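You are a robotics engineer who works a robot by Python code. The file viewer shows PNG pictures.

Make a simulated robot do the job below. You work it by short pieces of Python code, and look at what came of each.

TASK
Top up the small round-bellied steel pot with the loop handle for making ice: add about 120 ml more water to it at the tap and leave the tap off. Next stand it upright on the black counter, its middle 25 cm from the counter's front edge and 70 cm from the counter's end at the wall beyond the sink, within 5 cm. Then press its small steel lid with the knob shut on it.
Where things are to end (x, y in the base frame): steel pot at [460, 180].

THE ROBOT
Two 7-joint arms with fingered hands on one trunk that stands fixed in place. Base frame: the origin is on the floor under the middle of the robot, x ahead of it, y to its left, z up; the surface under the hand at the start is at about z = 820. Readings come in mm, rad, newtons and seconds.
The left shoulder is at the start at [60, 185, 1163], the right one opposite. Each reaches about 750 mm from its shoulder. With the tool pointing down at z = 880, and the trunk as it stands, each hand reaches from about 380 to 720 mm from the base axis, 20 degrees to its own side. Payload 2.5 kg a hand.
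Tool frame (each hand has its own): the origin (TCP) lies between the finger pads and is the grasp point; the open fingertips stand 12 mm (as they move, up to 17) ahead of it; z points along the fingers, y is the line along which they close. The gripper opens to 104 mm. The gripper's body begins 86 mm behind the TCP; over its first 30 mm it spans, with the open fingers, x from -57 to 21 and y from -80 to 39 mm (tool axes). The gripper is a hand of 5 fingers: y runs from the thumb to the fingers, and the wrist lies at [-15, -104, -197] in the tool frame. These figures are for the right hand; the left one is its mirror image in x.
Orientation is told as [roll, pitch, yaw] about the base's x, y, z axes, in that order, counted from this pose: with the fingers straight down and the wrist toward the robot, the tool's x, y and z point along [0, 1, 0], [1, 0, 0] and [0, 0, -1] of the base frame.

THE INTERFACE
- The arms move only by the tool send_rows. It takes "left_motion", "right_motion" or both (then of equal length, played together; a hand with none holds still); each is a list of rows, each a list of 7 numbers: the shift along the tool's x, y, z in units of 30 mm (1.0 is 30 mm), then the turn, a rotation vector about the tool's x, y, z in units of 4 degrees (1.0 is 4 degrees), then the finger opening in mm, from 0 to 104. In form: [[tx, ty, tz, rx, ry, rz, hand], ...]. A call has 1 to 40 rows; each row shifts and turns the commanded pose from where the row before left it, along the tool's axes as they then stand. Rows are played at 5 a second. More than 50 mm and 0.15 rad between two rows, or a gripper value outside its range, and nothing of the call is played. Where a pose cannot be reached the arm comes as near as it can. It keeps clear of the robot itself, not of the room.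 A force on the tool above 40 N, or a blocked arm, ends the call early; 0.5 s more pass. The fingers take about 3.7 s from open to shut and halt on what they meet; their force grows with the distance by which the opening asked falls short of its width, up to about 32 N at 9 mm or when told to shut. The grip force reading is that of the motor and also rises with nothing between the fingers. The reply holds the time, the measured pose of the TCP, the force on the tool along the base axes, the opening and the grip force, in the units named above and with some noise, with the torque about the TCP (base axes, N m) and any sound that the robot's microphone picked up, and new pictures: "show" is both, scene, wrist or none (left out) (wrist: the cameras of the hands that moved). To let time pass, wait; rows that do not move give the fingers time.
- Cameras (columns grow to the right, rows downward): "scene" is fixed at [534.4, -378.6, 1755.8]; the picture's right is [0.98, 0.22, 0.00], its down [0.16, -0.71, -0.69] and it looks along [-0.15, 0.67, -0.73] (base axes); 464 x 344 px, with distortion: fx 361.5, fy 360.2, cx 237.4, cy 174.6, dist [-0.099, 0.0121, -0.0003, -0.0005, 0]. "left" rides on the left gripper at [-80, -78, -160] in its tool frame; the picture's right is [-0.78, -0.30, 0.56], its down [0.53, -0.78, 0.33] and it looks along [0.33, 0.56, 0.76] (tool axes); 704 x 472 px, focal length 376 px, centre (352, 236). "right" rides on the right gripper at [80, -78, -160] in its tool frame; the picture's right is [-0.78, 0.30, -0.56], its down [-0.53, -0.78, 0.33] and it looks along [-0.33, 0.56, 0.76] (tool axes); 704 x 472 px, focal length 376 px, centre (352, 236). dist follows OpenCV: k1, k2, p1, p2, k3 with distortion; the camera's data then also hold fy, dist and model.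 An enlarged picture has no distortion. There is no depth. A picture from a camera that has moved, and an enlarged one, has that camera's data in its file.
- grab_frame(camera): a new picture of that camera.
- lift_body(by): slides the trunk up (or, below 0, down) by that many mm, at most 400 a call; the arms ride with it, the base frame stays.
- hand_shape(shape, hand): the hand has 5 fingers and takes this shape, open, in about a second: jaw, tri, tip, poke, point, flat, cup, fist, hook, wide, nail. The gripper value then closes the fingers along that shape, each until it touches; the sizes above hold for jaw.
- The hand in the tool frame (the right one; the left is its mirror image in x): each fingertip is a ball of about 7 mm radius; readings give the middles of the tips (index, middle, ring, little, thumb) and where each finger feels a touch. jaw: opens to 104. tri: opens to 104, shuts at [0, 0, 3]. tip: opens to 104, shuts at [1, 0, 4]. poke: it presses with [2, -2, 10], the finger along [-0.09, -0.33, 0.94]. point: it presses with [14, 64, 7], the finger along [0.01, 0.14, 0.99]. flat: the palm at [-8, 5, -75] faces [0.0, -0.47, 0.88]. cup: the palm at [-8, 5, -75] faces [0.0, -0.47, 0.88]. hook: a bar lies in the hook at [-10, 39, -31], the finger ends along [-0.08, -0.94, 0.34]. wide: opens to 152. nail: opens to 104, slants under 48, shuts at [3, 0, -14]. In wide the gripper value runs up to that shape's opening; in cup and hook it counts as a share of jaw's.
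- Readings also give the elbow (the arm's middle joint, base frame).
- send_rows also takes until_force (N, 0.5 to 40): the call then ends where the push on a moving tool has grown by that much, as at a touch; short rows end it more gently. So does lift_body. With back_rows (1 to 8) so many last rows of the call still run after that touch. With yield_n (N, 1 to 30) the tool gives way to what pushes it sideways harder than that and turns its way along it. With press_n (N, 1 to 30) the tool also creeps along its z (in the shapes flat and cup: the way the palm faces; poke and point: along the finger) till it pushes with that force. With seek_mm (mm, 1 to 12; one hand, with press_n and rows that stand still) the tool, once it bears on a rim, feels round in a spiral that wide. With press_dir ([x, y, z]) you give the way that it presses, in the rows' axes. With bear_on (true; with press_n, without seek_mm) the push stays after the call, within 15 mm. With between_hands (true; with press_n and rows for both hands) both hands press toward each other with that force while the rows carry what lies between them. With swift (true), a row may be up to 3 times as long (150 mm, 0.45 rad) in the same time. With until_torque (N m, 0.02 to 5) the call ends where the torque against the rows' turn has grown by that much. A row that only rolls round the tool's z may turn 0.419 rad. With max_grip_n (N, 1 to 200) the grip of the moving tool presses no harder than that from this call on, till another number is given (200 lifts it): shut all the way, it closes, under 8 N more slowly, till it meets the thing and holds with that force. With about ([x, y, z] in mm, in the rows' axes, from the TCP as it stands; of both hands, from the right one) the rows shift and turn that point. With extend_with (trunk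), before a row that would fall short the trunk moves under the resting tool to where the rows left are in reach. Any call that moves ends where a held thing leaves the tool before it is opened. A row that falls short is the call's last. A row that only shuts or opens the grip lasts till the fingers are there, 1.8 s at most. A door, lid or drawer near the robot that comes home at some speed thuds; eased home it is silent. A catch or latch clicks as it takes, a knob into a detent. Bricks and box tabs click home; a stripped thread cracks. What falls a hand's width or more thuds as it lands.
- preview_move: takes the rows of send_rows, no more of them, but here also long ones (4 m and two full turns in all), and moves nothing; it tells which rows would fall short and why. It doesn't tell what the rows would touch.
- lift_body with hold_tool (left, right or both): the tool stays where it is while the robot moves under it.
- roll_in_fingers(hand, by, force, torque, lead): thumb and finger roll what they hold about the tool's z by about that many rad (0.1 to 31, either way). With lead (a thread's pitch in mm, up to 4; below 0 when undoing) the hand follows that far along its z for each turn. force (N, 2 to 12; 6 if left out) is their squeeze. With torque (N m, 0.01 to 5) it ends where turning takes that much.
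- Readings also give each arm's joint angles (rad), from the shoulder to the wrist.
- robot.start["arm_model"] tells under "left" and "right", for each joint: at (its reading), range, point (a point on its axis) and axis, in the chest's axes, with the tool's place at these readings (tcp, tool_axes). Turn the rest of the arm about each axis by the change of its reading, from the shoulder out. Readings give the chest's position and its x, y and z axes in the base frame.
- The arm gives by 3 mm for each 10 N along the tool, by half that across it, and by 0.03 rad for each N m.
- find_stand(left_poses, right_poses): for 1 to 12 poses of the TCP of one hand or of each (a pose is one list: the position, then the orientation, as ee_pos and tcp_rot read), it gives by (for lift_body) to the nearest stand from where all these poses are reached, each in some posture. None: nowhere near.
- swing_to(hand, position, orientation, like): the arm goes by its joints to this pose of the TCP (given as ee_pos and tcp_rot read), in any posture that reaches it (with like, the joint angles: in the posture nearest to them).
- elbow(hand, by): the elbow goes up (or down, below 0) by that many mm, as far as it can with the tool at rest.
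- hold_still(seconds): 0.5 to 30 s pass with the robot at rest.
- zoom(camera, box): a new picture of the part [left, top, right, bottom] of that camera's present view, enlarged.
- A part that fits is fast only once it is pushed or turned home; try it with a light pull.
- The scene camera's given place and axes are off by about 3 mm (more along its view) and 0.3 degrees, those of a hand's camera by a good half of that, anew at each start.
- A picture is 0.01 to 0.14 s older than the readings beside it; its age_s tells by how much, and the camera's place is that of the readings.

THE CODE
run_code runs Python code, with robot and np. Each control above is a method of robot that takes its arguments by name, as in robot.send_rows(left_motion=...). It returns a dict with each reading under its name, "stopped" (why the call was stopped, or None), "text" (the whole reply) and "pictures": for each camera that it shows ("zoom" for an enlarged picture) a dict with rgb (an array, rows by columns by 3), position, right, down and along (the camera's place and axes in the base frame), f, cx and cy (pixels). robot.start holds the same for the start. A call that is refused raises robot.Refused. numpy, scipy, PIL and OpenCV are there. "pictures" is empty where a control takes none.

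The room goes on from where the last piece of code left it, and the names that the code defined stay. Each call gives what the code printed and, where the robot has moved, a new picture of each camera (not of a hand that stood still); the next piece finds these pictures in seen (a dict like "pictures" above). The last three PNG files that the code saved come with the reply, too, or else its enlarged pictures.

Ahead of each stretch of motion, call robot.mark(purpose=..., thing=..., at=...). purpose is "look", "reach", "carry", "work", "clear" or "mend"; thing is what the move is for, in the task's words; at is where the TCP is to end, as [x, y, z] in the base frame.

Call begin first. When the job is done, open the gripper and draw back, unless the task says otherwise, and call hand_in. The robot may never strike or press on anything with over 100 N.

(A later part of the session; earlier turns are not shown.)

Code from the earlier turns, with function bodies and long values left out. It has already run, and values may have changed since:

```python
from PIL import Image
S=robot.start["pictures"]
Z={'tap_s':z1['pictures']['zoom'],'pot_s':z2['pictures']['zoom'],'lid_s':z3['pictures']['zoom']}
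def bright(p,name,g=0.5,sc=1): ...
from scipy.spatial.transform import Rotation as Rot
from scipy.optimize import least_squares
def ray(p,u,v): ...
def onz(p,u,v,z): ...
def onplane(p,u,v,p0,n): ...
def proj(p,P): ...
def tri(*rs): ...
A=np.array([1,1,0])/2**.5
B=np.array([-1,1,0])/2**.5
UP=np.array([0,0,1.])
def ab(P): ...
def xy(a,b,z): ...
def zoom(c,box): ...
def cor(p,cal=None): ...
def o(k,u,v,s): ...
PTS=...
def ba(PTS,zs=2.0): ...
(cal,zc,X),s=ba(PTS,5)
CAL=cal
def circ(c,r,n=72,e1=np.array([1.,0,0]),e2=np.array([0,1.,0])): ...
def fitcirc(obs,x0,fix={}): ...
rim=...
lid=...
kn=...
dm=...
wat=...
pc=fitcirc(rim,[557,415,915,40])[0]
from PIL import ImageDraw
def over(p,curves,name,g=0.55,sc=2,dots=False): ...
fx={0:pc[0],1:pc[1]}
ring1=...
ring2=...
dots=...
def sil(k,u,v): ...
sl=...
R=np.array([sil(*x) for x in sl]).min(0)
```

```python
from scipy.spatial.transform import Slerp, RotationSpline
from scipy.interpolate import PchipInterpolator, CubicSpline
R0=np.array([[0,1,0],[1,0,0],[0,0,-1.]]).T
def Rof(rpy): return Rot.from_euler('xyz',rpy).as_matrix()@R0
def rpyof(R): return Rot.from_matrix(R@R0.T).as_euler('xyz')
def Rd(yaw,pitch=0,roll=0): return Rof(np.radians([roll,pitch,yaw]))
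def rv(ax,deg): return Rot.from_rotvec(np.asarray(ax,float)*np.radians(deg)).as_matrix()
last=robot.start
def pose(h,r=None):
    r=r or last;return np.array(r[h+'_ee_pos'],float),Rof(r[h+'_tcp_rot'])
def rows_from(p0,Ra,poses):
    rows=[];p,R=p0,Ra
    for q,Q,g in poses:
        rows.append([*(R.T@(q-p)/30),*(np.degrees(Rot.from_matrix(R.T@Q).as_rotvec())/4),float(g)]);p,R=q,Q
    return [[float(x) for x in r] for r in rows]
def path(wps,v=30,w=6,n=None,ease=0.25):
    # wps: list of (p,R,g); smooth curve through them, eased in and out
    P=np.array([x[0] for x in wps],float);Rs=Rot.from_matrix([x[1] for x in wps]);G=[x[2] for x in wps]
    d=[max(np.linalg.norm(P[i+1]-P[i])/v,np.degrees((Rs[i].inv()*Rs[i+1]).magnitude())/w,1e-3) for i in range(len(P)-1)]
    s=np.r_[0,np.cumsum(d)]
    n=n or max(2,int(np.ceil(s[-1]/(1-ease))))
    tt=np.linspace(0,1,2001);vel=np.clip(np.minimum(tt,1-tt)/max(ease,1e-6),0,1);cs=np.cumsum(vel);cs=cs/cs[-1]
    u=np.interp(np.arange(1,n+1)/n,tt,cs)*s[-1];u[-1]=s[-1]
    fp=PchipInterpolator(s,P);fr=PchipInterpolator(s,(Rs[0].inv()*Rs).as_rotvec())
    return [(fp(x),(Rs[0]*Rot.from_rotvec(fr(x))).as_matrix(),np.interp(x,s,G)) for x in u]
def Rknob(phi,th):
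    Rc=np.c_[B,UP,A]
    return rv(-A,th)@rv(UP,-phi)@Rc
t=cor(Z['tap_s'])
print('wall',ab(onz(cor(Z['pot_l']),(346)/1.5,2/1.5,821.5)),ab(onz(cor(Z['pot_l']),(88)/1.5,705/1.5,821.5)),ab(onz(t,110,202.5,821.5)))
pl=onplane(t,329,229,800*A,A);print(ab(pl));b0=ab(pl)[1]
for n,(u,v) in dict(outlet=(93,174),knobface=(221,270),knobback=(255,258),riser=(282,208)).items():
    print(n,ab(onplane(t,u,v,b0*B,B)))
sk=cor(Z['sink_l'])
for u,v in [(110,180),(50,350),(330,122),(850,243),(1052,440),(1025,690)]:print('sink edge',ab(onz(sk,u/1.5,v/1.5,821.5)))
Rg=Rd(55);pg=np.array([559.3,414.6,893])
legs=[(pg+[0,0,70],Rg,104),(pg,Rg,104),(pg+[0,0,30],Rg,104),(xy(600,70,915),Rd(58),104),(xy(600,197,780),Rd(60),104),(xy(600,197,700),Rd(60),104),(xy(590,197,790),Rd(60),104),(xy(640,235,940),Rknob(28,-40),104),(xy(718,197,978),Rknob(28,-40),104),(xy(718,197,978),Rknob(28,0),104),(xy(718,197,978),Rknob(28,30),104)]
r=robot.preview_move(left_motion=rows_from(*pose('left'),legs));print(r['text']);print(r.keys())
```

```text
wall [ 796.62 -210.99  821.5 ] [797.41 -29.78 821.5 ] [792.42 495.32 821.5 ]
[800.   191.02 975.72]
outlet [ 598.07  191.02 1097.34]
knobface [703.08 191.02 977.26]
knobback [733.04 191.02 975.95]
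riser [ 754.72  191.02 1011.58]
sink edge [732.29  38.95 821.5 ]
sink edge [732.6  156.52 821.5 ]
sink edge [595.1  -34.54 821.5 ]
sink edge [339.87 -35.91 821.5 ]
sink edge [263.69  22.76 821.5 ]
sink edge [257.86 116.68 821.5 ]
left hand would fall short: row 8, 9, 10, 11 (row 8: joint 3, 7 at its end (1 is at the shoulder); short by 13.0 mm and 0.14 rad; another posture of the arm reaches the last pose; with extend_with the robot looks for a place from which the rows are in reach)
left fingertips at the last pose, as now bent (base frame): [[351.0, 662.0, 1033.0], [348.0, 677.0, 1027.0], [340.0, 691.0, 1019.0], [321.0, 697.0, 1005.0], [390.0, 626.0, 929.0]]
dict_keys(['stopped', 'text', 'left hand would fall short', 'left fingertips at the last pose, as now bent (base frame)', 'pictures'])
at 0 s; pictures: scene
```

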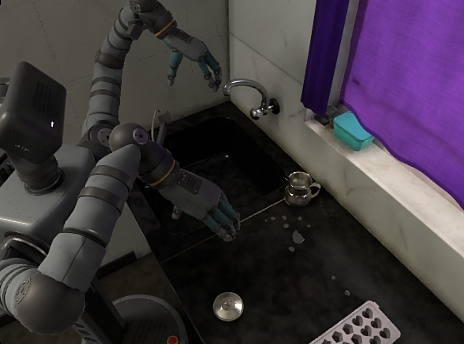

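```python
AM=robot.start['arm_model']
def fk(h,q,chest=None):
    m=AM[h];R=np.eye(3);tt=np.zeros(3);pts=[];axs=[]
    for i in range(7):
        p=np.array(m['point'][i]);a=np.array(m['axis'][i]);a=a/np.linalg.norm(a)
        pts.append(R@p+tt);axs.append(R@a)
        Ri=Rot.from_rotvec(a*(q[i]-m['at'][i])).as_matrix()
        tt=tt+R@(p-Ri@p);R=R@Ri
    c=np.array([2.1,1.7,1163.8]) if chest is None else np.array(chest)
    C=np.array(robot.start['chest axes']).T
    return C@(R@np.array(m['tcp'])+tt)+c,C@R@np.array(m['tool_axes']).T,np.array(pts)@C.T+c,np.array(axs)@C.T
def ik(h,p,R,q0,chest=None,it=60,W=None):
    q=np.array(q0,float)
    for _ in range(it):
        P,Q,pts,axs=fk(h,q,chest)
        e=np.r_[(p-P)/300,Rot.from_matrix(R@Q.T).as_rotvec()]
        if np.linalg.norm(e)<1e-4:break
        J=np.r_[np.cross(axs,P-pts).T/300,axs.T]
        dq=J.T@np.linalg.solve(J@J.T+1e-4*np.eye(6),e)
        q+=dq*min(1,0.3/np.abs(dq).max())
    return q,np.linalg.norm(e)
def manifold(h,p,R,q0,chest=None,step=0.25,n=14):
    out=[];q1,e=ik(h,p,R,q0,chest)
    for sg in (-1,1):
        q=q1.copy();prev=None;L=[]
        for k in range(n):
            P,Q,pts,axs=fk(h,q,chest);J=np.r_[np.cross(axs,P-pts).T/300,axs.T]
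            nn=np.linalg.svd(J)[2][-1]
            if prev is None: nn=nn*np.sign(nn[2])*sg
            elif nn@prev<0: nn=-nn
            prev=nn;q,e=ik(h,p,R,q+nn*step,chest);L.append(q.copy())
        out=L[::-1]+[q1] if sg<0 else out+L
    return out
def marg(h,q):
    rg=np.array(AM[h]['range']);return np.minimum(q-rg[:,0],rg[:,1]-q).min()
q=np.array(robot.start['left_joint angles']);print(fk('left',q)[0])
cur=(*pose('left'),104);QS=[]
for lg in legs:
    for p_,R_,g in path([cur,lg]): q,e=ik('left',p_,R_,q)
    cur=lg;QS.append(q.copy());f=fk('left',q);print(q,round(e,4),round(marg('left',q),2),'elbow',ab(f[2][3]),'wrist',ab(f[2][5]))
for i in (1,5,8):
    print(i)
    for q in manifold('left',legs[i][0],legs[i][1],QS[i],step=0.4,n=9): print('  ',q,round(marg('left',q),2),ab(fk('left',q)[2][3]))
```

```text
[ 250.69  361.71 1254.63]
[-1.02  2.46  0.44  1.21  1.57 -0.91  1.47] 0.0 0.1 elbow [ 424.32   67.24 1261.49] wrist [ 583.27 -105.68 1160.2 ]
[-1.2   2.49  0.43  1.17  1.5  -0.78  1.6 ] 0.0 -0.05 elbow [ 433.01   49.45 1227.25] wrist [ 583.27 -105.68 1090.2 ]
[-1.12  2.48  0.43  1.2   1.53 -0.83  1.55] 0.0 0.04 elbow [ 429.71   57.74 1243.24] wrist [ 583.27 -105.68 1120.2 ]
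[-0.25  2.01 -0.3   1.95  0.99 -0.91  1.82] 0.0 0.56 elbow [ 379.5   231.5  1264.09] wrist [ 494.94   61.12 1112.2 ]
[-0.19  1.73 -0.79  1.66  0.47 -0.56  2.1 ] 0.0 0.84 elbow [ 376.48  264.9  1188.94] wrist [495.31 184.45 977.19]
[-0.15  1.38 -0.73  1.39  0.36 -0.57  1.92] 0.0 1.0 elbow [ 361.79  270.58 1097.65] wrist [495.31 184.46 897.2 ]
[-0.25  1.81 -0.8   1.73  0.41 -0.55  2.23] 0.0 0.76 elbow [ 378.85  258.34 1207.72] wrist [485.31 184.45 987.19]
[-0.11  1.53 -1.44  0.98 -1.45 -1.73  3.08] 0.0001 -0.08 elbow [ 362.65  279.05 1134.02] wrist [472.92 383.14 928.04]
[ 0.12  1.52 -1.25  0.81 -1.71 -1.4   3.23] 0.0 -0.23 elbow [ 370.05  270.84 1130.91] wrist [550.93 345.15 966.04]
[ 0.24  1.11 -1.12  0.39 -1.53 -1.56  3.72] 0.0 -0.72 elbow [ 366.86  224.45 1032.96] wrist [550.94 302.8  873.6 ]
[ 0.31  0.96 -0.97  0.39 -1.36 -1.55  3.93] 0.0001 -0.93 elbow [ 365.72  193.84 1005.83] wrist [550.95 236.44 834.66]
1
   [-1.38  3.25 -0.91  1.17  4.13 -0.44  0.17] -1.26 [ 353.28 -109.7  1202.06]
   [-1.31  3.18 -0.75  1.17  3.83 -0.37  0.34] -0.96 [ 362.07  -97.27 1218.36]
   [-1.27  3.12 -0.63  1.17  3.52 -0.33  0.54] -0.66 [ 369.72  -85.3  1229.55]
   [-1.23  3.07 -0.53  1.17  3.21 -0.31  0.76] -0.5 [ 376.69  -73.61 1237.62]
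   [-1.2   3.01 -0.43  1.17  2.9  -0.32  0.98] -0.45 [ 383.64  -61.3  1243.83]
   [-1.17  2.95 -0.33  1.17  2.59 -0.35  1.19] -0.38 [ 391.25  -47.02 1248.67]
   [-1.15  2.86 -0.2   1.17  2.28 -0.4   1.38] -0.3 [ 400.3   -29.02 1251.66]
   [-1.14  2.76 -0.03  1.17  1.99 -0.5   1.52] -0.19 [ 411.15   -5.76 1250.87]
   [-1.15  2.63  0.18  1.17  1.73 -0.63  1.59] -0.06 [ 422.85   21.9  1243.21]
   [-1.2   2.49  0.43  1.17  1.5  -0.78  1.6 ] -0.05 [ 433.01   49.45 1227.25]
   [-1.29  2.38  0.7   1.17  1.31 -0.92  1.57] -0.14 [ 439.78   72.14 1205.15]
   [-1.43  2.3   1.    1.17  1.15 -1.05  1.52] -0.28 [ 442.95   88.26 1180.32]
   [-1.59  2.25  1.3   1.17  1.   -1.15  1.46] -0.44 [ 443.13   98.27 1154.93]
   [-1.76  2.24  1.61  1.17  0.86 -1.24  1.38] -0.61 [ 440.88  103.13 1129.54]
   [-1.94  2.26  1.92  1.17  0.72 -1.33  1.3 ] -0.78 [ 436.32  103.24 1103.84]
   [-2.09  2.31  2.22  1.17  0.56 -1.4   1.2 ] -0.94 [ 429.2    98.11 1077.61]
   [-2.22  2.4   2.51  1.17  0.38 -1.46  1.08] -1.07 [ 419.11   86.64 1051.56]
   [-2.3   2.52  2.78  1.17  0.18 -1.5   0.94] -1.15 [ 406.03   67.92 1027.93]
   [-2.34  2.67  3.03  1.17 -0.03 -1.51  0.78] -1.19 [ 390.63   42.19 1009.87]
5
   [ 1.57  1.04 -3.18  1.39 -0.07 -0.46  3.23] -0.62 [ 433.57  158.18 1144.01]
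   [ 1.56  1.17 -3.01  1.39  0.05 -0.46  2.92] -0.44 [ 423.56  188.07 1142.68]
   [ 1.48  1.28 -2.79  1.39  0.15 -0.47  2.66] -0.22 [ 411.87  212.55 1137.34]
   [ 1.31  1.36 -2.52  1.39  0.22 -0.49  2.46] 0.05 [ 401.27  229.73 1130.71]
   [ 1.09  1.4  -2.22  1.39  0.26 -0.51  2.33] 0.34 [ 393.24  240.61 1124.91]
   [ 0.84  1.42 -1.93  1.39  0.28 -0.52  2.24] 0.64 [ 387.05  247.96 1120.08]
   [ 0.59  1.43 -1.63  1.39  0.3  -0.53  2.17] 0.83 [ 381.69  253.7  1115.65]
   [ 0.33  1.43 -1.33  1.39  0.32 -0.54  2.1 ] 0.9 [ 376.32  258.91 1111.05]
   [ 0.08  1.41 -1.03  1.39  0.34 -0.55  2.02] 0.98 [ 370.13  264.29 1105.48]
   [-0.15  1.38 -0.73  1.39  0.36 -0.57  1.92] 1.0 [ 361.79  270.58 1097.65]
   [-0.35  1.31 -0.43  1.39  0.38 -0.6   1.78] 0.8 [ 348.81  278.27 1084.72]
   [-0.47  1.19 -0.17  1.39  0.39 -0.65  1.57] 0.68 [ 328.83  285.39 1063.1 ]
   [-0.49  1.03  0.06  1.39  0.39 -0.72  1.32] 0.66 [ 303.    285.82 1032.  ]
   [-0.44  0.84  0.26  1.39  0.36 -0.79  1.05] 0.71 [276.85 273.63 995.95]
   [-0.35  0.65  0.45  1.39  0.3  -0.86  0.78] 0.81 [255.79 247.55 961.06]
   [-0.22  0.48  0.63  1.39  0.22 -0.92  0.51] 0.88 [243.21 209.87 932.26]
   [-0.08  0.33  0.83  1.39  0.13 -0.95  0.25] 0.73 [240.77 164.84 913.07]
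   [ 0.09  0.21  1.04  1.39  0.03 -0.97 -0.  ] 0.62 [248.57 117.56 905.47]
   [ 0.27  0.13  1.25  1.39 -0.06 -0.97 -0.25] 0.53 [265.44  73.   909.82]
8
   [ 1.29  1.07 -3.66  0.81 -0.46 -1.85  3.46] -1.09 [ 422.26  180.86 1113.94]
   [ 1.4   1.18 -3.48  0.81 -0.76 -1.78  3.36] -0.92 [ 416.6   200.66 1128.82]
   [ 1.49  1.29 -3.28  0.81 -1.04 -1.68  3.29] -0.72 [ 406.59  222.31 1137.78]
   [ 1.49  1.39 -3.05  0.81 -1.29 -1.58  3.24] -0.48 [ 394.74  241.53 1140.07]
   [ 1.38  1.46 -2.76  0.81 -1.46 -1.51  3.23] -0.23 [ 385.37  254.05 1138.4 ]
   [ 1.16  1.49 -2.45  0.81 -1.55 -1.47  3.22] -0.22 [ 379.83  260.61 1136.34]
   [ 0.91  1.51 -2.14  0.81 -1.61 -1.45  3.22] -0.22 [ 376.56  264.22 1134.76]
   [ 0.65  1.52 -1.84  0.81 -1.65 -1.43  3.23] -0.22 [ 374.19  266.71 1133.46]
   [ 0.39  1.52 -1.55  0.81 -1.68 -1.41  3.23] -0.23 [ 372.14  268.8  1132.25]
   [ 0.12  1.52 -1.25  0.81 -1.71 -1.4   3.23] -0.23 [ 370.05  270.84 1130.91]
   [-0.14  1.51 -0.95  0.81 -1.76 -1.38  3.23] -0.23 [ 367.56  273.19 1129.19]
   [-0.38  1.49 -0.64  0.81 -1.82 -1.35  3.24] -0.24 [ 363.97  276.38 1126.48]
   [-0.59  1.45 -0.33  0.81 -1.92 -1.31  3.25] -0.25 [ 357.67  281.45 1121.  ]
   [-0.68  1.38 -0.06  0.81 -2.11 -1.24  3.29] -0.29 [ 347.32  288.22 1109.99]
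   [-0.66  1.28  0.16  0.81 -2.38 -1.15  3.36] -0.36 [ 334.58  293.31 1092.23]
   [-0.58  1.17  0.35  0.81 -2.68 -1.09  3.46] -0.46 [ 323.58  293.24 1071.08]
   [-0.48  1.08  0.51  0.81 -2.99 -1.06  3.58] -0.58 [ 316.12  287.64 1049.53]
   [-0.36  0.99  0.66  0.81 -3.3  -1.06  3.71] -0.71 [ 312.58  277.1  1029.08]
   [-0.24  0.91  0.82  0.81 -3.62 -1.09  3.83] -0.83 [ 313.19  262.16 1010.84]
at 0 s; pictures: none, as the robot has not moved
```

```python
pL0,RL0=pose('left',robot.start);pR0,RR0=pose('right',robot.start)
CAMT={}
for h,(p_,R_) in dict(left=(pL0,RL0),right=(pR0,RR0)).items():
    c=S[h];CAMT[h]=dict(position=R_.T@(c['position']-p_),**{k:R_.T@c[k] for k in('right','down','along')})
def vcam(h,p,R):
    c=CAMT[h];return dict(position=p+R@c['position'],right=R@c['right'],down=R@c['down'],along=R@c['along'],f=375.8,cx=352.,cy=236.,cam=h)
OUT=xy(598,191,1097);KN=xy(718,191,977)
im=Image.fromarray(S['left']['rgb']);d=ImageDraw.Draw(im)
pre=pg+[0,0,70]
for i,(fr,yaw) in enumerate([(0,0),(0.1,35),(0.1,45),(0.2,45),(0.3,45),(0.1,55),(0.2,55)]):
    p_=pL0+(pre-pL0)*fr;uv=proj(vcam('left',p_,Rd(yaw)),np.array([OUT,KN]));print(i,fr,yaw,p_,uv.ravel())
    for (u,v),c in zip(uv,('red','yellow')):d.ellipse([u-2,v-2,u+2,v+2],fill=c);d.text((u+3,v),str(i),fill=c)
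im.save('a.png')
for yaw in (35,40,45,50):
    q,e=ik('left',pg,Rd(yaw),QS[1]);print(yaw,max(marg('left',x) for x in manifold('left',pg,Rd(yaw),q,step=.1,n=10)))
for p_,yaw in [(pR0,45),(pR0+[10,0,-40],45),(pR0+[10,0,-40],60)]:
    print(proj(vcam('right',p_,Rd(yaw)),np.array([OUT,KN,xy(598,191,730)])).ravel())
```

```text
0 0 0 [ 254.4  364.7 1252.3] [284.11 393.48 288.   359.57]
1 0.1 35 [ 284.89  369.69 1223.37] [278.66 305.27 310.33 258.08]
2 0.1 45 [ 284.89  369.69 1223.37] [288.5  275.82 327.01 229.32]
3 0.2 45 [ 315.38  374.68 1194.44] [260.89 298.34 309.7  242.6 ]
4 0.3 45 [ 345.87  379.67 1165.51] [228.53 324.73 290.34 257.45]
5 0.1 55 [ 284.89  369.69 1223.37] [301.49 248.39 347.18 202.89]
6 0.2 55 [ 315.38  374.68 1194.44] [271.67 267.75 328.02 214.55]
35 0.04733467475702802
40 0.03941683452621603
45 0.0265904172177569
50 0.0029202826880918575
[ -57.03 -325.39   62.48 -169.71    9.2    34.88]
[ -95.45 -426.6    49.89 -217.3    -4.22   12.52]
[ 144.03 -282.53  205.98 -136.84  113.55   26.03]
at 0 s; pictures: a.png
```

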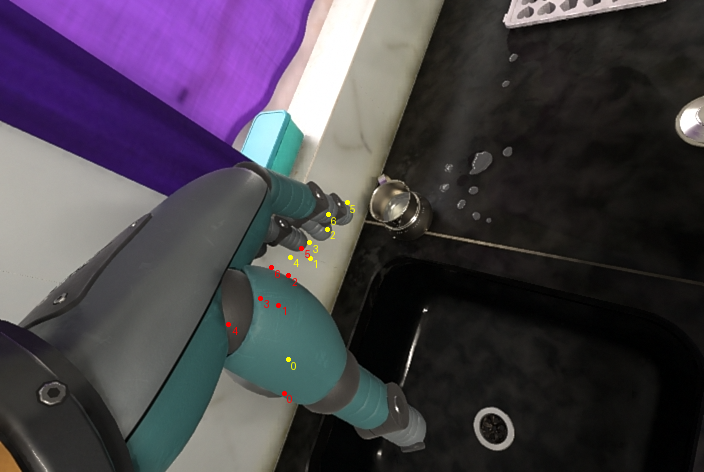

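```python
Rg=Rd(45)
pg=np.array([559.3,414.6,893])-4*Rg[:,0]
for p_,yaw,rl in [([300,385,1235],38,12),([300,385,1235],38,16),([310,385,1225],40,16),([300,390,1240],35,14)]:
    R_=Rd(yaw,0,rl);print(p_,yaw,rl,proj(vcam('left',np.array(p_,float),R_),np.array([OUT,KN])).ravel())
w1=(np.array([300,390,1240.]),Rd(38,0,13),104)
r=robot.preview_move(left_motion=rows_from(pL0,RL0,[w1,(pg+[0,0,70],Rg,104),(pg,Rg,104)]));print(r['text'])
Rl=Rd(25)
r=robot.preview_move(right_motion=rows_from(pR0,RR0,[(np.array([424,-3,925.]),Rl,60),(np.array([424,-3,855.]),Rl,60),(np.array([440,90,975.]),Rl,60),(np.array([460,180,970.]),Rl,60),(np.array([460,180,930.]),Rl,60)]));print(r['text'])
q=np.array(robot.start['left_joint angles']);cur=(pL0,RL0,104)
for lg in [w1,(pg+[0,0,70],Rg,104)]:
    for p_,R_,g in path([cur,lg]):
        q,e=ik('left',p_,R_,q);f=fk('left',q);print(q,round(marg('left',q),2),'elbow',ab(f[2][3]),'wrist',ab(f[2][5]))
    cur=lg
print(proj(cor(S['scene']),xy(598,191,735)))
```

```text
[300, 385, 1235] 38 12 [332.39 305.44 364.46 247.7 ]
[300, 385, 1235] 38 16 [344.6  301.67 377.34 241.98]
[310, 385, 1225] 40 16 [336.64 304.69 373.58 241.59]
[300, 390, 1240] 35 14 [344.2  312.81 372.69 254.27]
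every row is in reach
left fingertips at the last pose, as now bent (base frame): [[606.0, 447.0, 892.0], [595.0, 460.0, 891.0], [584.0, 473.0, 895.0], [571.0, 481.0, 914.0], [519.0, 369.0, 892.0]]
every row is in reach
right fingertips at the last pose, as now bent (base frame): [[510.0, 209.0, 928.0], [518.0, 194.0, 927.0], [525.0, 178.0, 931.0], [529.0, 164.0, 950.0], [406.0, 154.0, 929.0]]
[ 0.81  2.01  0.13  1.81  2.06 -1.75  0.28] 0.26 elbow [ 293.7   310.67 1260.01] wrist [ 374.18  159.04 1449.64]
[ 0.77  2.05  0.13  1.82  2.03 -1.73  0.33] 0.28 elbow [ 289.12  309.45 1268.14] wrist [ 372.06  149.05 1449.3 ]
[ 0.72  2.1   0.14  1.84  2.   -1.7   0.4 ] 0.31 elbow [ 282.7   306.21 1281.11] wrist [ 369.98  133.47 1448.35]
[ 0.66  2.15  0.14  1.86  1.96 -1.67  0.48] 0.34 elbow [ 276.86  300.95 1295.23] wrist [ 369.23  116.79 1446.82]
[ 0.59  2.21  0.15  1.87  1.93 -1.64  0.57] 0.36 elbow [ 271.89  293.5  1310.07] wrist [ 369.94   99.39 1444.71]
[ 0.53  2.27  0.16  1.88  1.9  -1.62  0.65] 0.3 elbow [ 268.    283.73 1325.25] wrist [ 372.19   81.42 1442.04]
[ 0.45  2.32  0.16  1.88  1.88 -1.61  0.74] 0.24 elbow [ 265.39  271.76 1340.11] wrist [ 375.95   63.31 1438.85]
[ 0.4   2.36  0.16  1.87  1.86 -1.61  0.8 ] 0.21 elbow [ 264.42  262.41 1349.83] wrist [ 379.39   50.96 1436.39]
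[ 0.39  2.37  0.16  1.87  1.86 -1.61  0.82] 0.19 elbow [ 264.24  259.08 1352.97] wrist [ 380.69   46.84 1435.52]
[ 0.38  2.37  0.16  1.87  1.85 -1.6   0.83] 0.2 elbow [ 265.75  258.48 1352.77] wrist [ 382.59   45.55 1432.98]
[ 0.36  2.36  0.16  1.88  1.84 -1.57  0.85] 0.21 elbow [ 270.29  256.5  1352.25] wrist [ 388.31   41.7  1425.45]
[ 0.32  2.35  0.15  1.89  1.81 -1.53  0.89] 0.22 elbow [ 277.95  252.75 1351.43] wrist [ 397.8    35.29 1412.87]
[ 0.26  2.33  0.14  1.9   1.78 -1.48  0.94] 0.24 elbow [ 288.88  246.52 1350.34] wrist [ 411.06   26.33 1395.24]
[ 0.18  2.31  0.13  1.9   1.73 -1.41  1.  ] 0.25 elbow [ 302.34  237.49 1348.9 ] wrist [ 427.     15.55 1373.98]
[ 0.09  2.3   0.13  1.89  1.69 -1.34  1.06] 0.26 elbow [ 316.16  226.73 1347.05] wrist [ 443.04    4.7  1352.52]
[-0.01  2.3   0.14  1.87  1.65 -1.27  1.11] 0.27 elbow [ 330.1   214.34 1344.52] wrist [ 459.06   -6.14 1331.02]
[-0.12  2.29  0.16  1.83  1.61 -1.2   1.17] 0.27 elbow [ 343.99  200.41 1341.03] wrist [ 475.05  -16.97 1309.47]
[-0.24  2.3   0.18  1.78  1.58 -1.13  1.21] 0.27 elbow [ 357.66  185.03 1336.28] wrist [ 491.02  -27.8  1287.87]
[-0.36  2.31  0.21  1.73  1.56 -1.06  1.26] 0.26 elbow [ 370.9   168.38 1329.98] wrist [ 506.96  -38.63 1266.24]
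[-0.48  2.33  0.24  1.66  1.55 -0.99  1.29] 0.24 elbow [ 383.53  150.64 1321.82] wrist [ 522.88  -49.45 1244.55]
[-0.61  2.35  0.28  1.57  1.54 -0.93  1.32] 0.22 elbow [ 395.36  132.07 1311.49] wrist [ 538.78  -60.27 1222.83]
[-0.73  2.38  0.31  1.48  1.55 -0.87  1.33] 0.19 elbow [ 406.11  113.07 1298.75] wrist [ 554.53  -71.   1201.22]
[-0.84  2.4   0.34  1.39  1.57 -0.83  1.33] 0.16 elbow [ 414.11   97.05 1286.06] wrist [ 567.57  -79.9  1183.28]
[-0.92  2.42  0.37  1.31  1.58 -0.8   1.32] 0.14 elbow [ 419.24   85.52 1275.66] wrist [ 576.87  -86.26 1170.45]
[-0.96  2.44  0.38  1.27  1.6  -0.78  1.32] 0.13 elbow [ 422.05   78.6  1268.83] wrist [ 582.44  -90.07 1162.75]
[-0.98  2.44  0.39  1.25  1.6  -0.77  1.31] 0.13 elbow [ 422.93   76.31 1266.47] wrist [ 584.27  -91.32 1160.18]
[[228.7  172.87]]
at 0 s; pictures: scene
```

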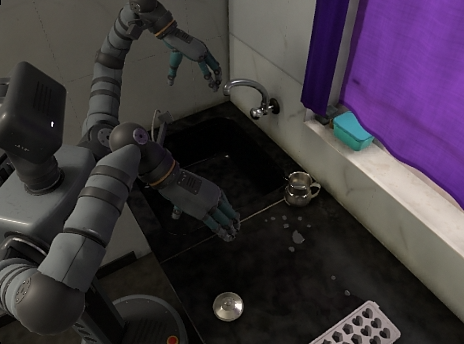

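```python
CMD={'left':(pL0,RL0,104.),'right':(pR0,RR0,104.)}
def brief(r,h):
    print('t',r['time'],'stop',r['stopped'],'pos',np.array(r[h+'_ee_pos']),'ab',ab(np.array(r[h+'_ee_pos'])),'rpy',np.degrees(r[h+'_tcp_rot']),'F',r[h+'_ft_force'],'T',r[h+'_ft_torque'],'w',r[h+'_width'],'g',r[h+'_grasp_force'],'q',r[h+'_joint angles'],'elb',r[h+'_elbow'])
def send(h,poses,**kw):
    global last
    r=robot.send_rows(**{h+'_motion':rows_from(CMD[h][0],CMD[h][1],poses)},**kw);last=r
    CMD[h]=poses[-1] if r['stopped'] is None else (*pose(h,r),poses[-1][2])
    return r
def go(h,wps,v=35,w=7,n=None,ease=0.25,**kw):
    r=send(h,path([CMD[h]]+wps,v,w,n,ease),**kw);brief(r,h);return r
robot.mark(purpose="reach",thing="steel pot",at=[float(x) for x in pg])
w1=(np.array([302,390,1238.]),Rd(42,0,14),104)
r=go('left',[w1],show='wrist');print(r['text'])
c=r['pictures']['left'];c['cam']='left'
uv=proj(cor(c),np.array([OUT,KN,xy(800,191,977),xy(680,191,1140)]));print(uv)
m=uv.mean(0)
Z['tap_l']=zoom('left',[m[0]-130,m[1]-87,m[0]+130,m[1]+87])
bright(Z['tap_l'],'a.png',0.7,1.7)
```

```text
t 2.9 stop None pos [ 300.5  388.1 1239.2] ab [ 486.91   61.94 1239.2 ] rpy [13.98  0.11 42.11] F [-0.2, 0.3, 0.1] T [-0.01, 0.02, 0.04] w 103.6 g 0.0 q [0.342, 2.374, 0.22, 1.873, 1.838, -1.672, 0.908] elb [11.1, 369.5, 1355.2]
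time: 2.9
left_ee_pos: [300.5, 388.1, 1239.2]
left_tcp_rot: [0.244, 0.002, 0.735]
left_ft_force: [-0.2, 0.3, 0.1]
left_ft_torque: [-0.01, 0.02, 0.04]
left_width: 103.6
left_grasp_force: 0.0
left_shape: jaw
left_fingertips: [[-6.4, 57.4, 3.2], [11.3, 59.2, 4.0], [28.3, 60.5, 0.4], [43.1, 56.9, -18.7], [-0.3, -59.7, 1.6]]
left_joint angles: [0.342, 2.374, 0.22, 1.873, 1.838, -1.672, 0.908]
left_elbow: [11.1, 369.5, 1355.2]
right_ee_pos: [382.0, 14.4, 1182.6]
right_tcp_rot: [-0.002, 0.002, 0.001]
right_ft_force: [-0.1, 1.1, 0.0]
right_ft_torque: [0.01, -0.01, 0.01]
right_width: 103.7
right_grasp_force: 0.1
right_shape: jaw
right_fingertips: [[6.2, 58.6, 2.5], [-10.8, 58.4, 2.8], [-27.9, 59.0, 0.2], [-43.4, 56.6, -19.3], [-0.3, -59.6, 2.3]]
right_joint angles: [2.238, 0.325, -1.431, 1.81, -1.517, 1.709, -1.651]
right_elbow: [263.7, -253.8, 1331.0]
left joints allow a turn about the tool's z of: [2.094, -0.873]
trunk travel left (down, up): [-718.0, 132.0]
chest position: [2.4, 1.2, 1163.9]
chest axes: [[1.0, 0.0, -0.0024], [0.0, 1.0, -0.0014], [0.0024, 0.0014, 1.0]]
[[344.64 292.56]
 [378.69 233.14]
 [360.01 195.65]
 [294.37 229.72]]
at 3 s; pictures: scene, left, a.png
```

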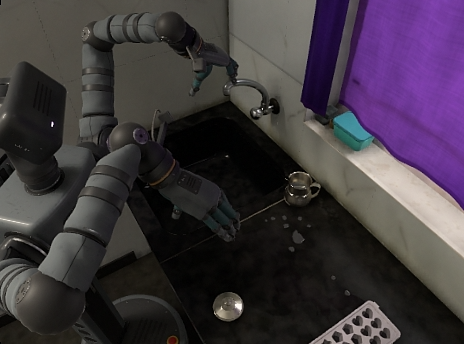

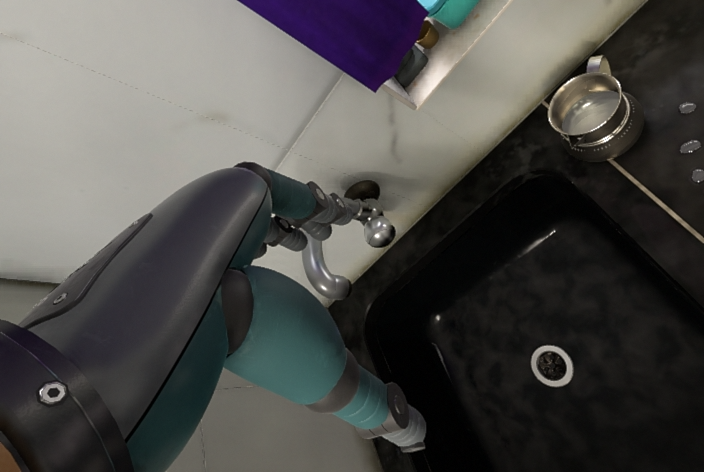

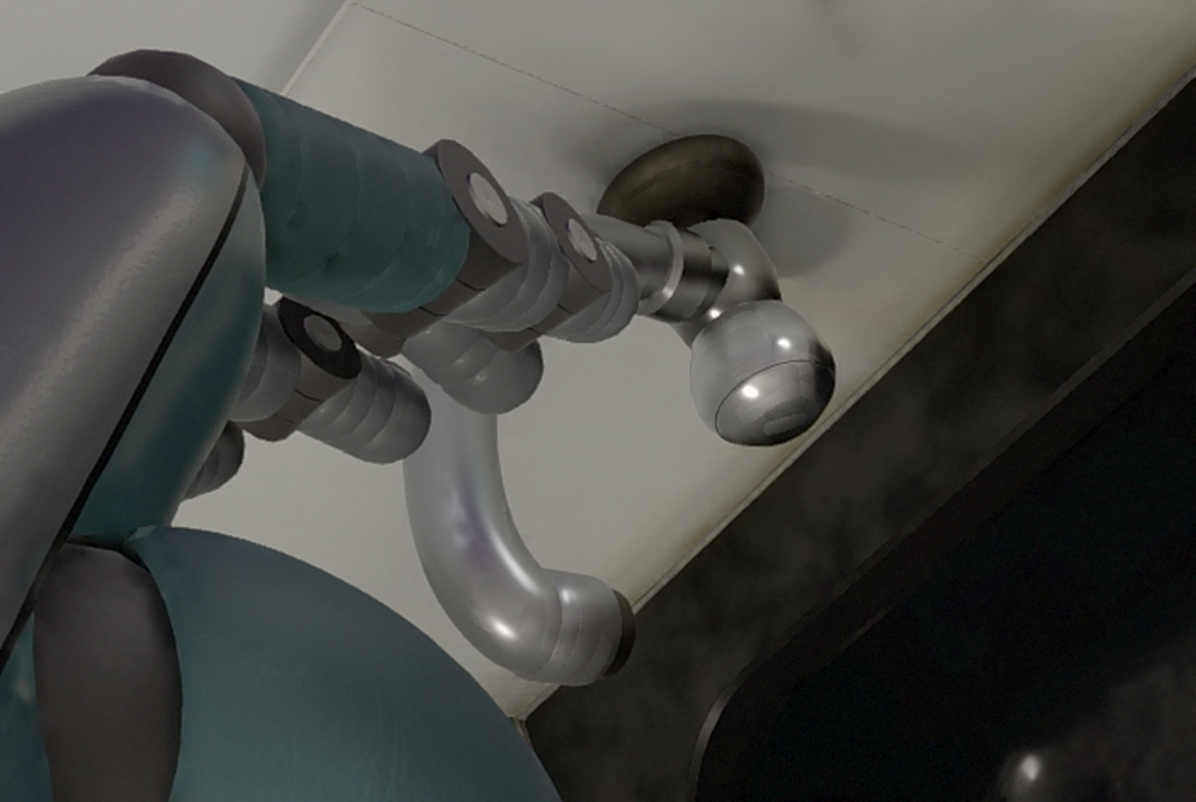

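```python
Z['full_l1']=c
Z['pot_l1']=zoom('left',[515,48,704,185])
Z['drain_l1']=zoom('left',[492,326,612,406])
Z['sill_l1']=zoom('left',[320,60,440,140])
Z['sill_s']=zoom('scene',[275,70,355,130])
bright(Z['pot_l1'],'a.png',0.6,1.5)
a=np.hstack([Z['drain_l1']['rgb'],Z['sill_l1']['rgb']]);Image.fromarray(a).save('b.png')
bright(Z['sill_s'],'c.png',0.6,2)
def T(*obs): return tri(*[ray(cor(Z[k]),u,v) for k,u,v in obs])
for n,ob in dict(outlet=[o('tap_l',606,633,1.7),o('tap_s',186,345,2)],face=[o('tap_l',773,403,1.7),o('knob_s',219,431,2)],knobc=[o('tap_l',763,373,1.7),o('knob_s',278,412,2)],corner=[o('tap_l',524,720,1.7),o('tap_s',220,405,2)]).items():
    X,e=T(*ob);print(n,ab(X),e)
```

```text
outlet [ 588.24  172.89 1113.48] [1.02, 1.02]
face [702.72 187.48 980.55] [1.2, 1.2]
knobc [714.21 185.6  981.09] [0.81, 0.81]
corner [786.8  484.51 831.29] [1.23, 1.23]
at 3 s; pictures: a.png, b.png, c.png
```

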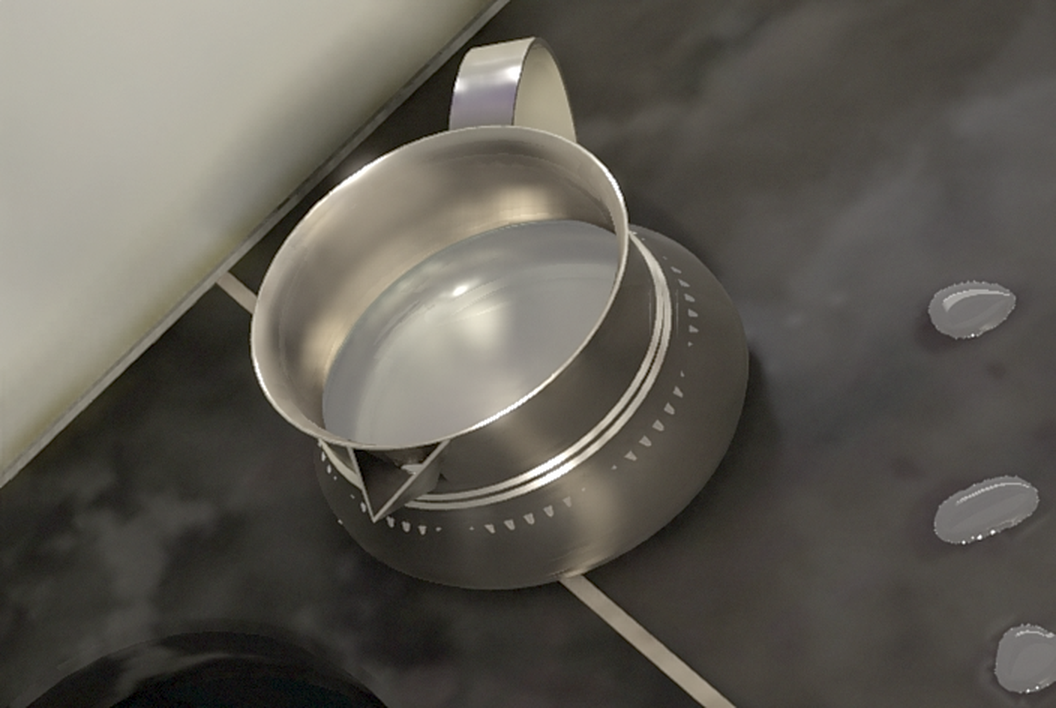

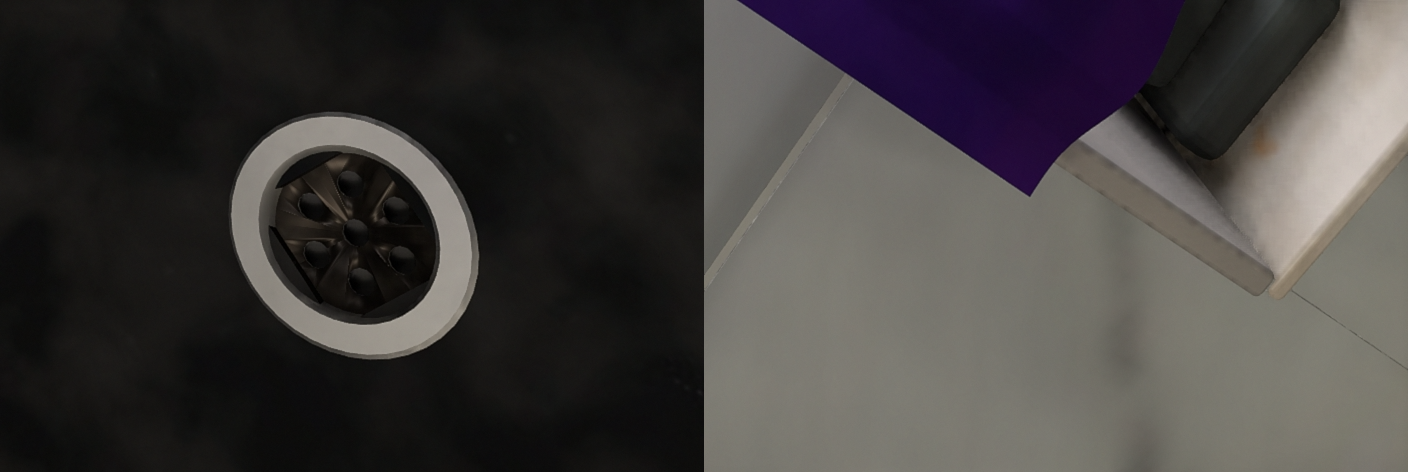

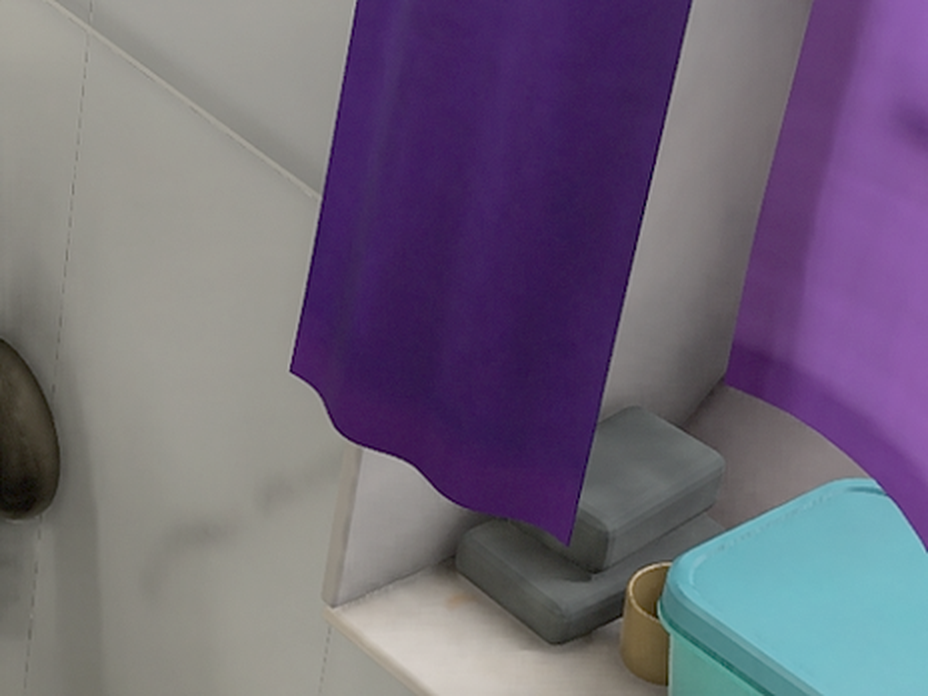

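```python
PTS[2][0].append(o('pot_l1',986,510,1.5));PTS[3][0].append(o('pot_l1',971,309,1.5))
PTS[7][0].append(o('pot_l1',375,520,1.5));PTS[8][0].append(o('pot_l1',222,277,1.5))
PTS+=[([o('tap_l',524,720,1.7),o('tap_s',220,405,2)],True),
([o('sill_l1',1030-704,196,1),o('sill_s',290,371,2)],False),
([o('sill_l1',1263-704,148,1),o('sill_s',458,600,2)],False),
([o('tap_l',352,3,1.7),o('sill_s',89,31,2)],False),
([o('drain_l1',352,234,1),o('sink_l',463.5,586,1.5)],False),
([o('tap_l',606,633,1.7),o('tap_s',186,345,2)],False),
([o('tap_l',773,403,1.7),o('knob_s',219,431,2)],False),
([o('tap_l',763,373,1.7),o('knob_s',278,412,2)],False)]
(cal,zc,X),s=ba(PTS,2);print(cal,zc,s.cost);print(ab(X[7:]));CAL=cal
rim+=[o('pot_l1',u,v,1.5) for u,v in [(495,125),(590,153),(630,235),(600,328),(510,412),(385,450),(290,423),(251,340),(290,231),(390,152)]]
pc=fitcirc(rim,[557,415,915,40]);print(pc);pc=pc[0];fx={0:pc[0],1:pc[1]}
wat+=[o('pot_l1',u,v,1.5) for u,v in [(612,232),(555,220),(480,233),(410,270),(350,335),(324,400)]]
print('water',fitcirc(wat,[557,415,870,38],fx))
for k,(u,v,sc),w in (('tap_l',(763,373,1.7),146),('knob_s',(278,412,2),257)):
    p=cor(Z[k]);print('knob dia',w/sc/p['f']*((X[-1]-p['position'])@p['along']))
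print('lid',fitcirc(lid,[423,0,830,42]),fitcirc(kn,[423,0,860,9]))
```

```text
{'scene': array([ 1.81,  1.7 , -0.08, -3.35, -0.1 ,  5.14]), 'left': array([-1.17, -0.05, -0.74,  0.15,  0.19,  2.21]), 'right': array([-0.81,  0.24,  1.56, -0.04, -0.33, -1.97])} 820.2660411178251 5.5411100280031675
[[ 654.41  -60.74  907.19]
 [ 795.14  -82.3   820.66]
 [ 298.01 -301.51  854.42]
 [ 795.27  495.73  820.76]
 [ 775.77   37.34 1095.11]
 [ 832.68   12.61 1007.2 ]
 [ 799.35  164.38 1129.17]
 [ 503.82  211.11  606.07]
 [ 594.68  180.13 1106.34]
 [ 708.61  192.22  974.32]
 [ 720.08  190.34  974.67]]
(array([560.61, 415.69, 908.74,  38.71]), np.float64(0.2715976696994252))
water (array([560.6 , 415.69, 858.3 ,  39.14]), np.float64(0.4818115329515312))
knob dia 47.57823899960078
knob dia 47.73877900949627
lid (array([424.11,  -2.54, 828.14,  39.88]), np.float64(0.3398035939309553)) (array([424.07,  -2.59, 854.43,   8.57]), np.float64(0.06831912306384638))
at 3 s; pictures: none, as the robot has not moved
```

```python
OUT=X[-3].copy();KN=xy(720,191,974.5);print(OUT,KN)
pg=np.array([560.6,415.7,891])-4*Rg[:,0]
robot.mark(purpose="reach",thing="steel pot",at=[float(x) for x in pg])
r=go('left',[(pg+[-35,-5,110],Rd(45,0,2),104),(pg+[0,0,50],Rg,104)],show='wrist')
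c=r['pictures']['left'];c['cam']='left'
over(c,[circ(pc[:3],pc[3])],'a.png',0.7,1.7,True)
```

```text
[ 293.14  547.87 1106.34] [374.06 644.17 974.5 ]
t 6.3 stop None pos [563.7 410.3 940.4] ab [ 688.72 -108.47  940.4 ] rpy [ 0.17  0.17 44.98] F [0.9, 0.2, 0.2] T [0.01, 0.0, -0.02] w 103.7 g 0.3 q [-1.03, 2.405, 0.449, 1.276, 1.499, -0.78, 1.381] elb [244.8, 359.4, 1254.3]
at 6 s; pictures: scene, left, a.png
```

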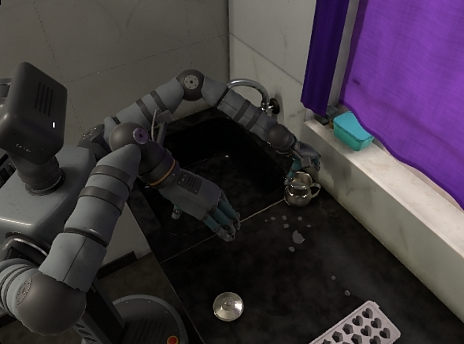

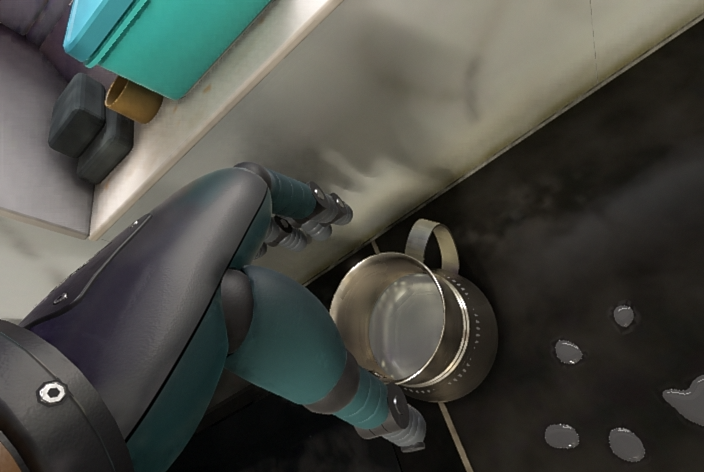

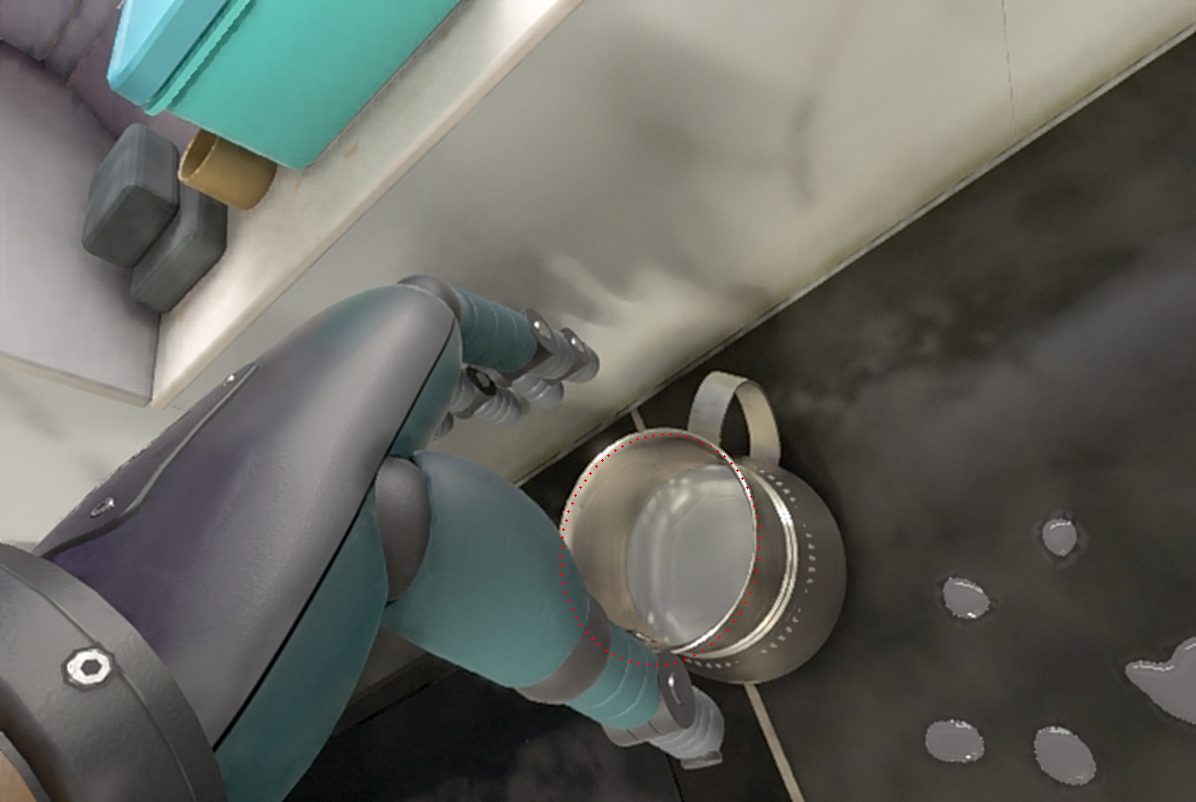

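```python
Z['pot_l2']=zoom('left',[270,212,570,413])
Z['pot_s2']=zoom('scene',[265,155,345,215])
bright(Z['pot_l2'],'a.png',0.6,1.7)
def sync(h): CMD[h]=(*pose(h),CMD[h][2])
sync('left')
ps=path([CMD['left'],(pg,Rg,100)],n=5)+[(pg,Rg,55)]*2
r=send('left',ps,max_grip_n=20,show='wrist');print(r['text'])
Z['pot_s3']=zoom('scene',[260,145,345,210]);bright(Z['pot_s3'],'b.png',0.55,2)
```

```text
time: 8.9
left_ee_pos: [563.1, 414.8, 893.7]
left_tcp_rot: [-0.003, -0.002, 0.784]
left_ft_force: [-0.6, -0.5, -0.1]
left_mean force: [-0.79, -0.2, -0.13]
left_ft_torque: [-0.03, 0.05, -0.01]
left_width: 63.2
left_grasp_force: 20.0
left_shape: jaw
left_fingertips: [[-6.2, 42.4, 3.1], [10.5, 43.1, 5.4], [27.9, 36.8, -1.0], [41.4, 39.1, -12.0], [-0.2, -38.6, 3.5]]
left_touch: [[-4.3, 37.3, 4.0], [9.7, 37.6, 3.7], [24.6, 32.6, 0.2], -, [1.3, -33.5, 3.4]]
left_joint angles: [-1.147, 2.443, 0.391, 1.244, 1.445, -0.656, 1.503]
left_elbow: [263.7, 352.6, 1234.7]
right_ee_pos: [382.2, 14.4, 1182.6]
right_tcp_rot: [-0.002, 0.002, 0.001]
right_ft_force: [-0.9, 0.3, 0.4]
right_mean force: [0.13, -0.08, 0.39]
right_ft_torque: [0.0, 0.02, 0.02]
right_width: 103.7
right_grasp_force: 0.1
right_shape: jaw
right_fingertips: [[6.2, 58.6, 2.5], [-10.8, 58.4, 2.8], [-27.9, 59.0, 0.2], [-43.4, 56.6, -19.3], [-0.3, -59.6, 2.3]]
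right_joint angles: [2.241, 0.325, -1.429, 1.817, -1.515, 1.71, -1.644]
right_elbow: [262.7, -252.1, 1326.9]
left joints allow a turn about the tool's z of: [0.349, -0.175]
trunk travel left (down, up): [-718.0, 132.0]
chest position: [3.4, 1.4, 1164.5]
chest axes: [[1.0, 0.0, -0.0039], [0.0, 1.0, -0.0014], [0.0039, 0.0014, 1.0]]
at 9 s; pictures: scene, left, a.png, b.png
```

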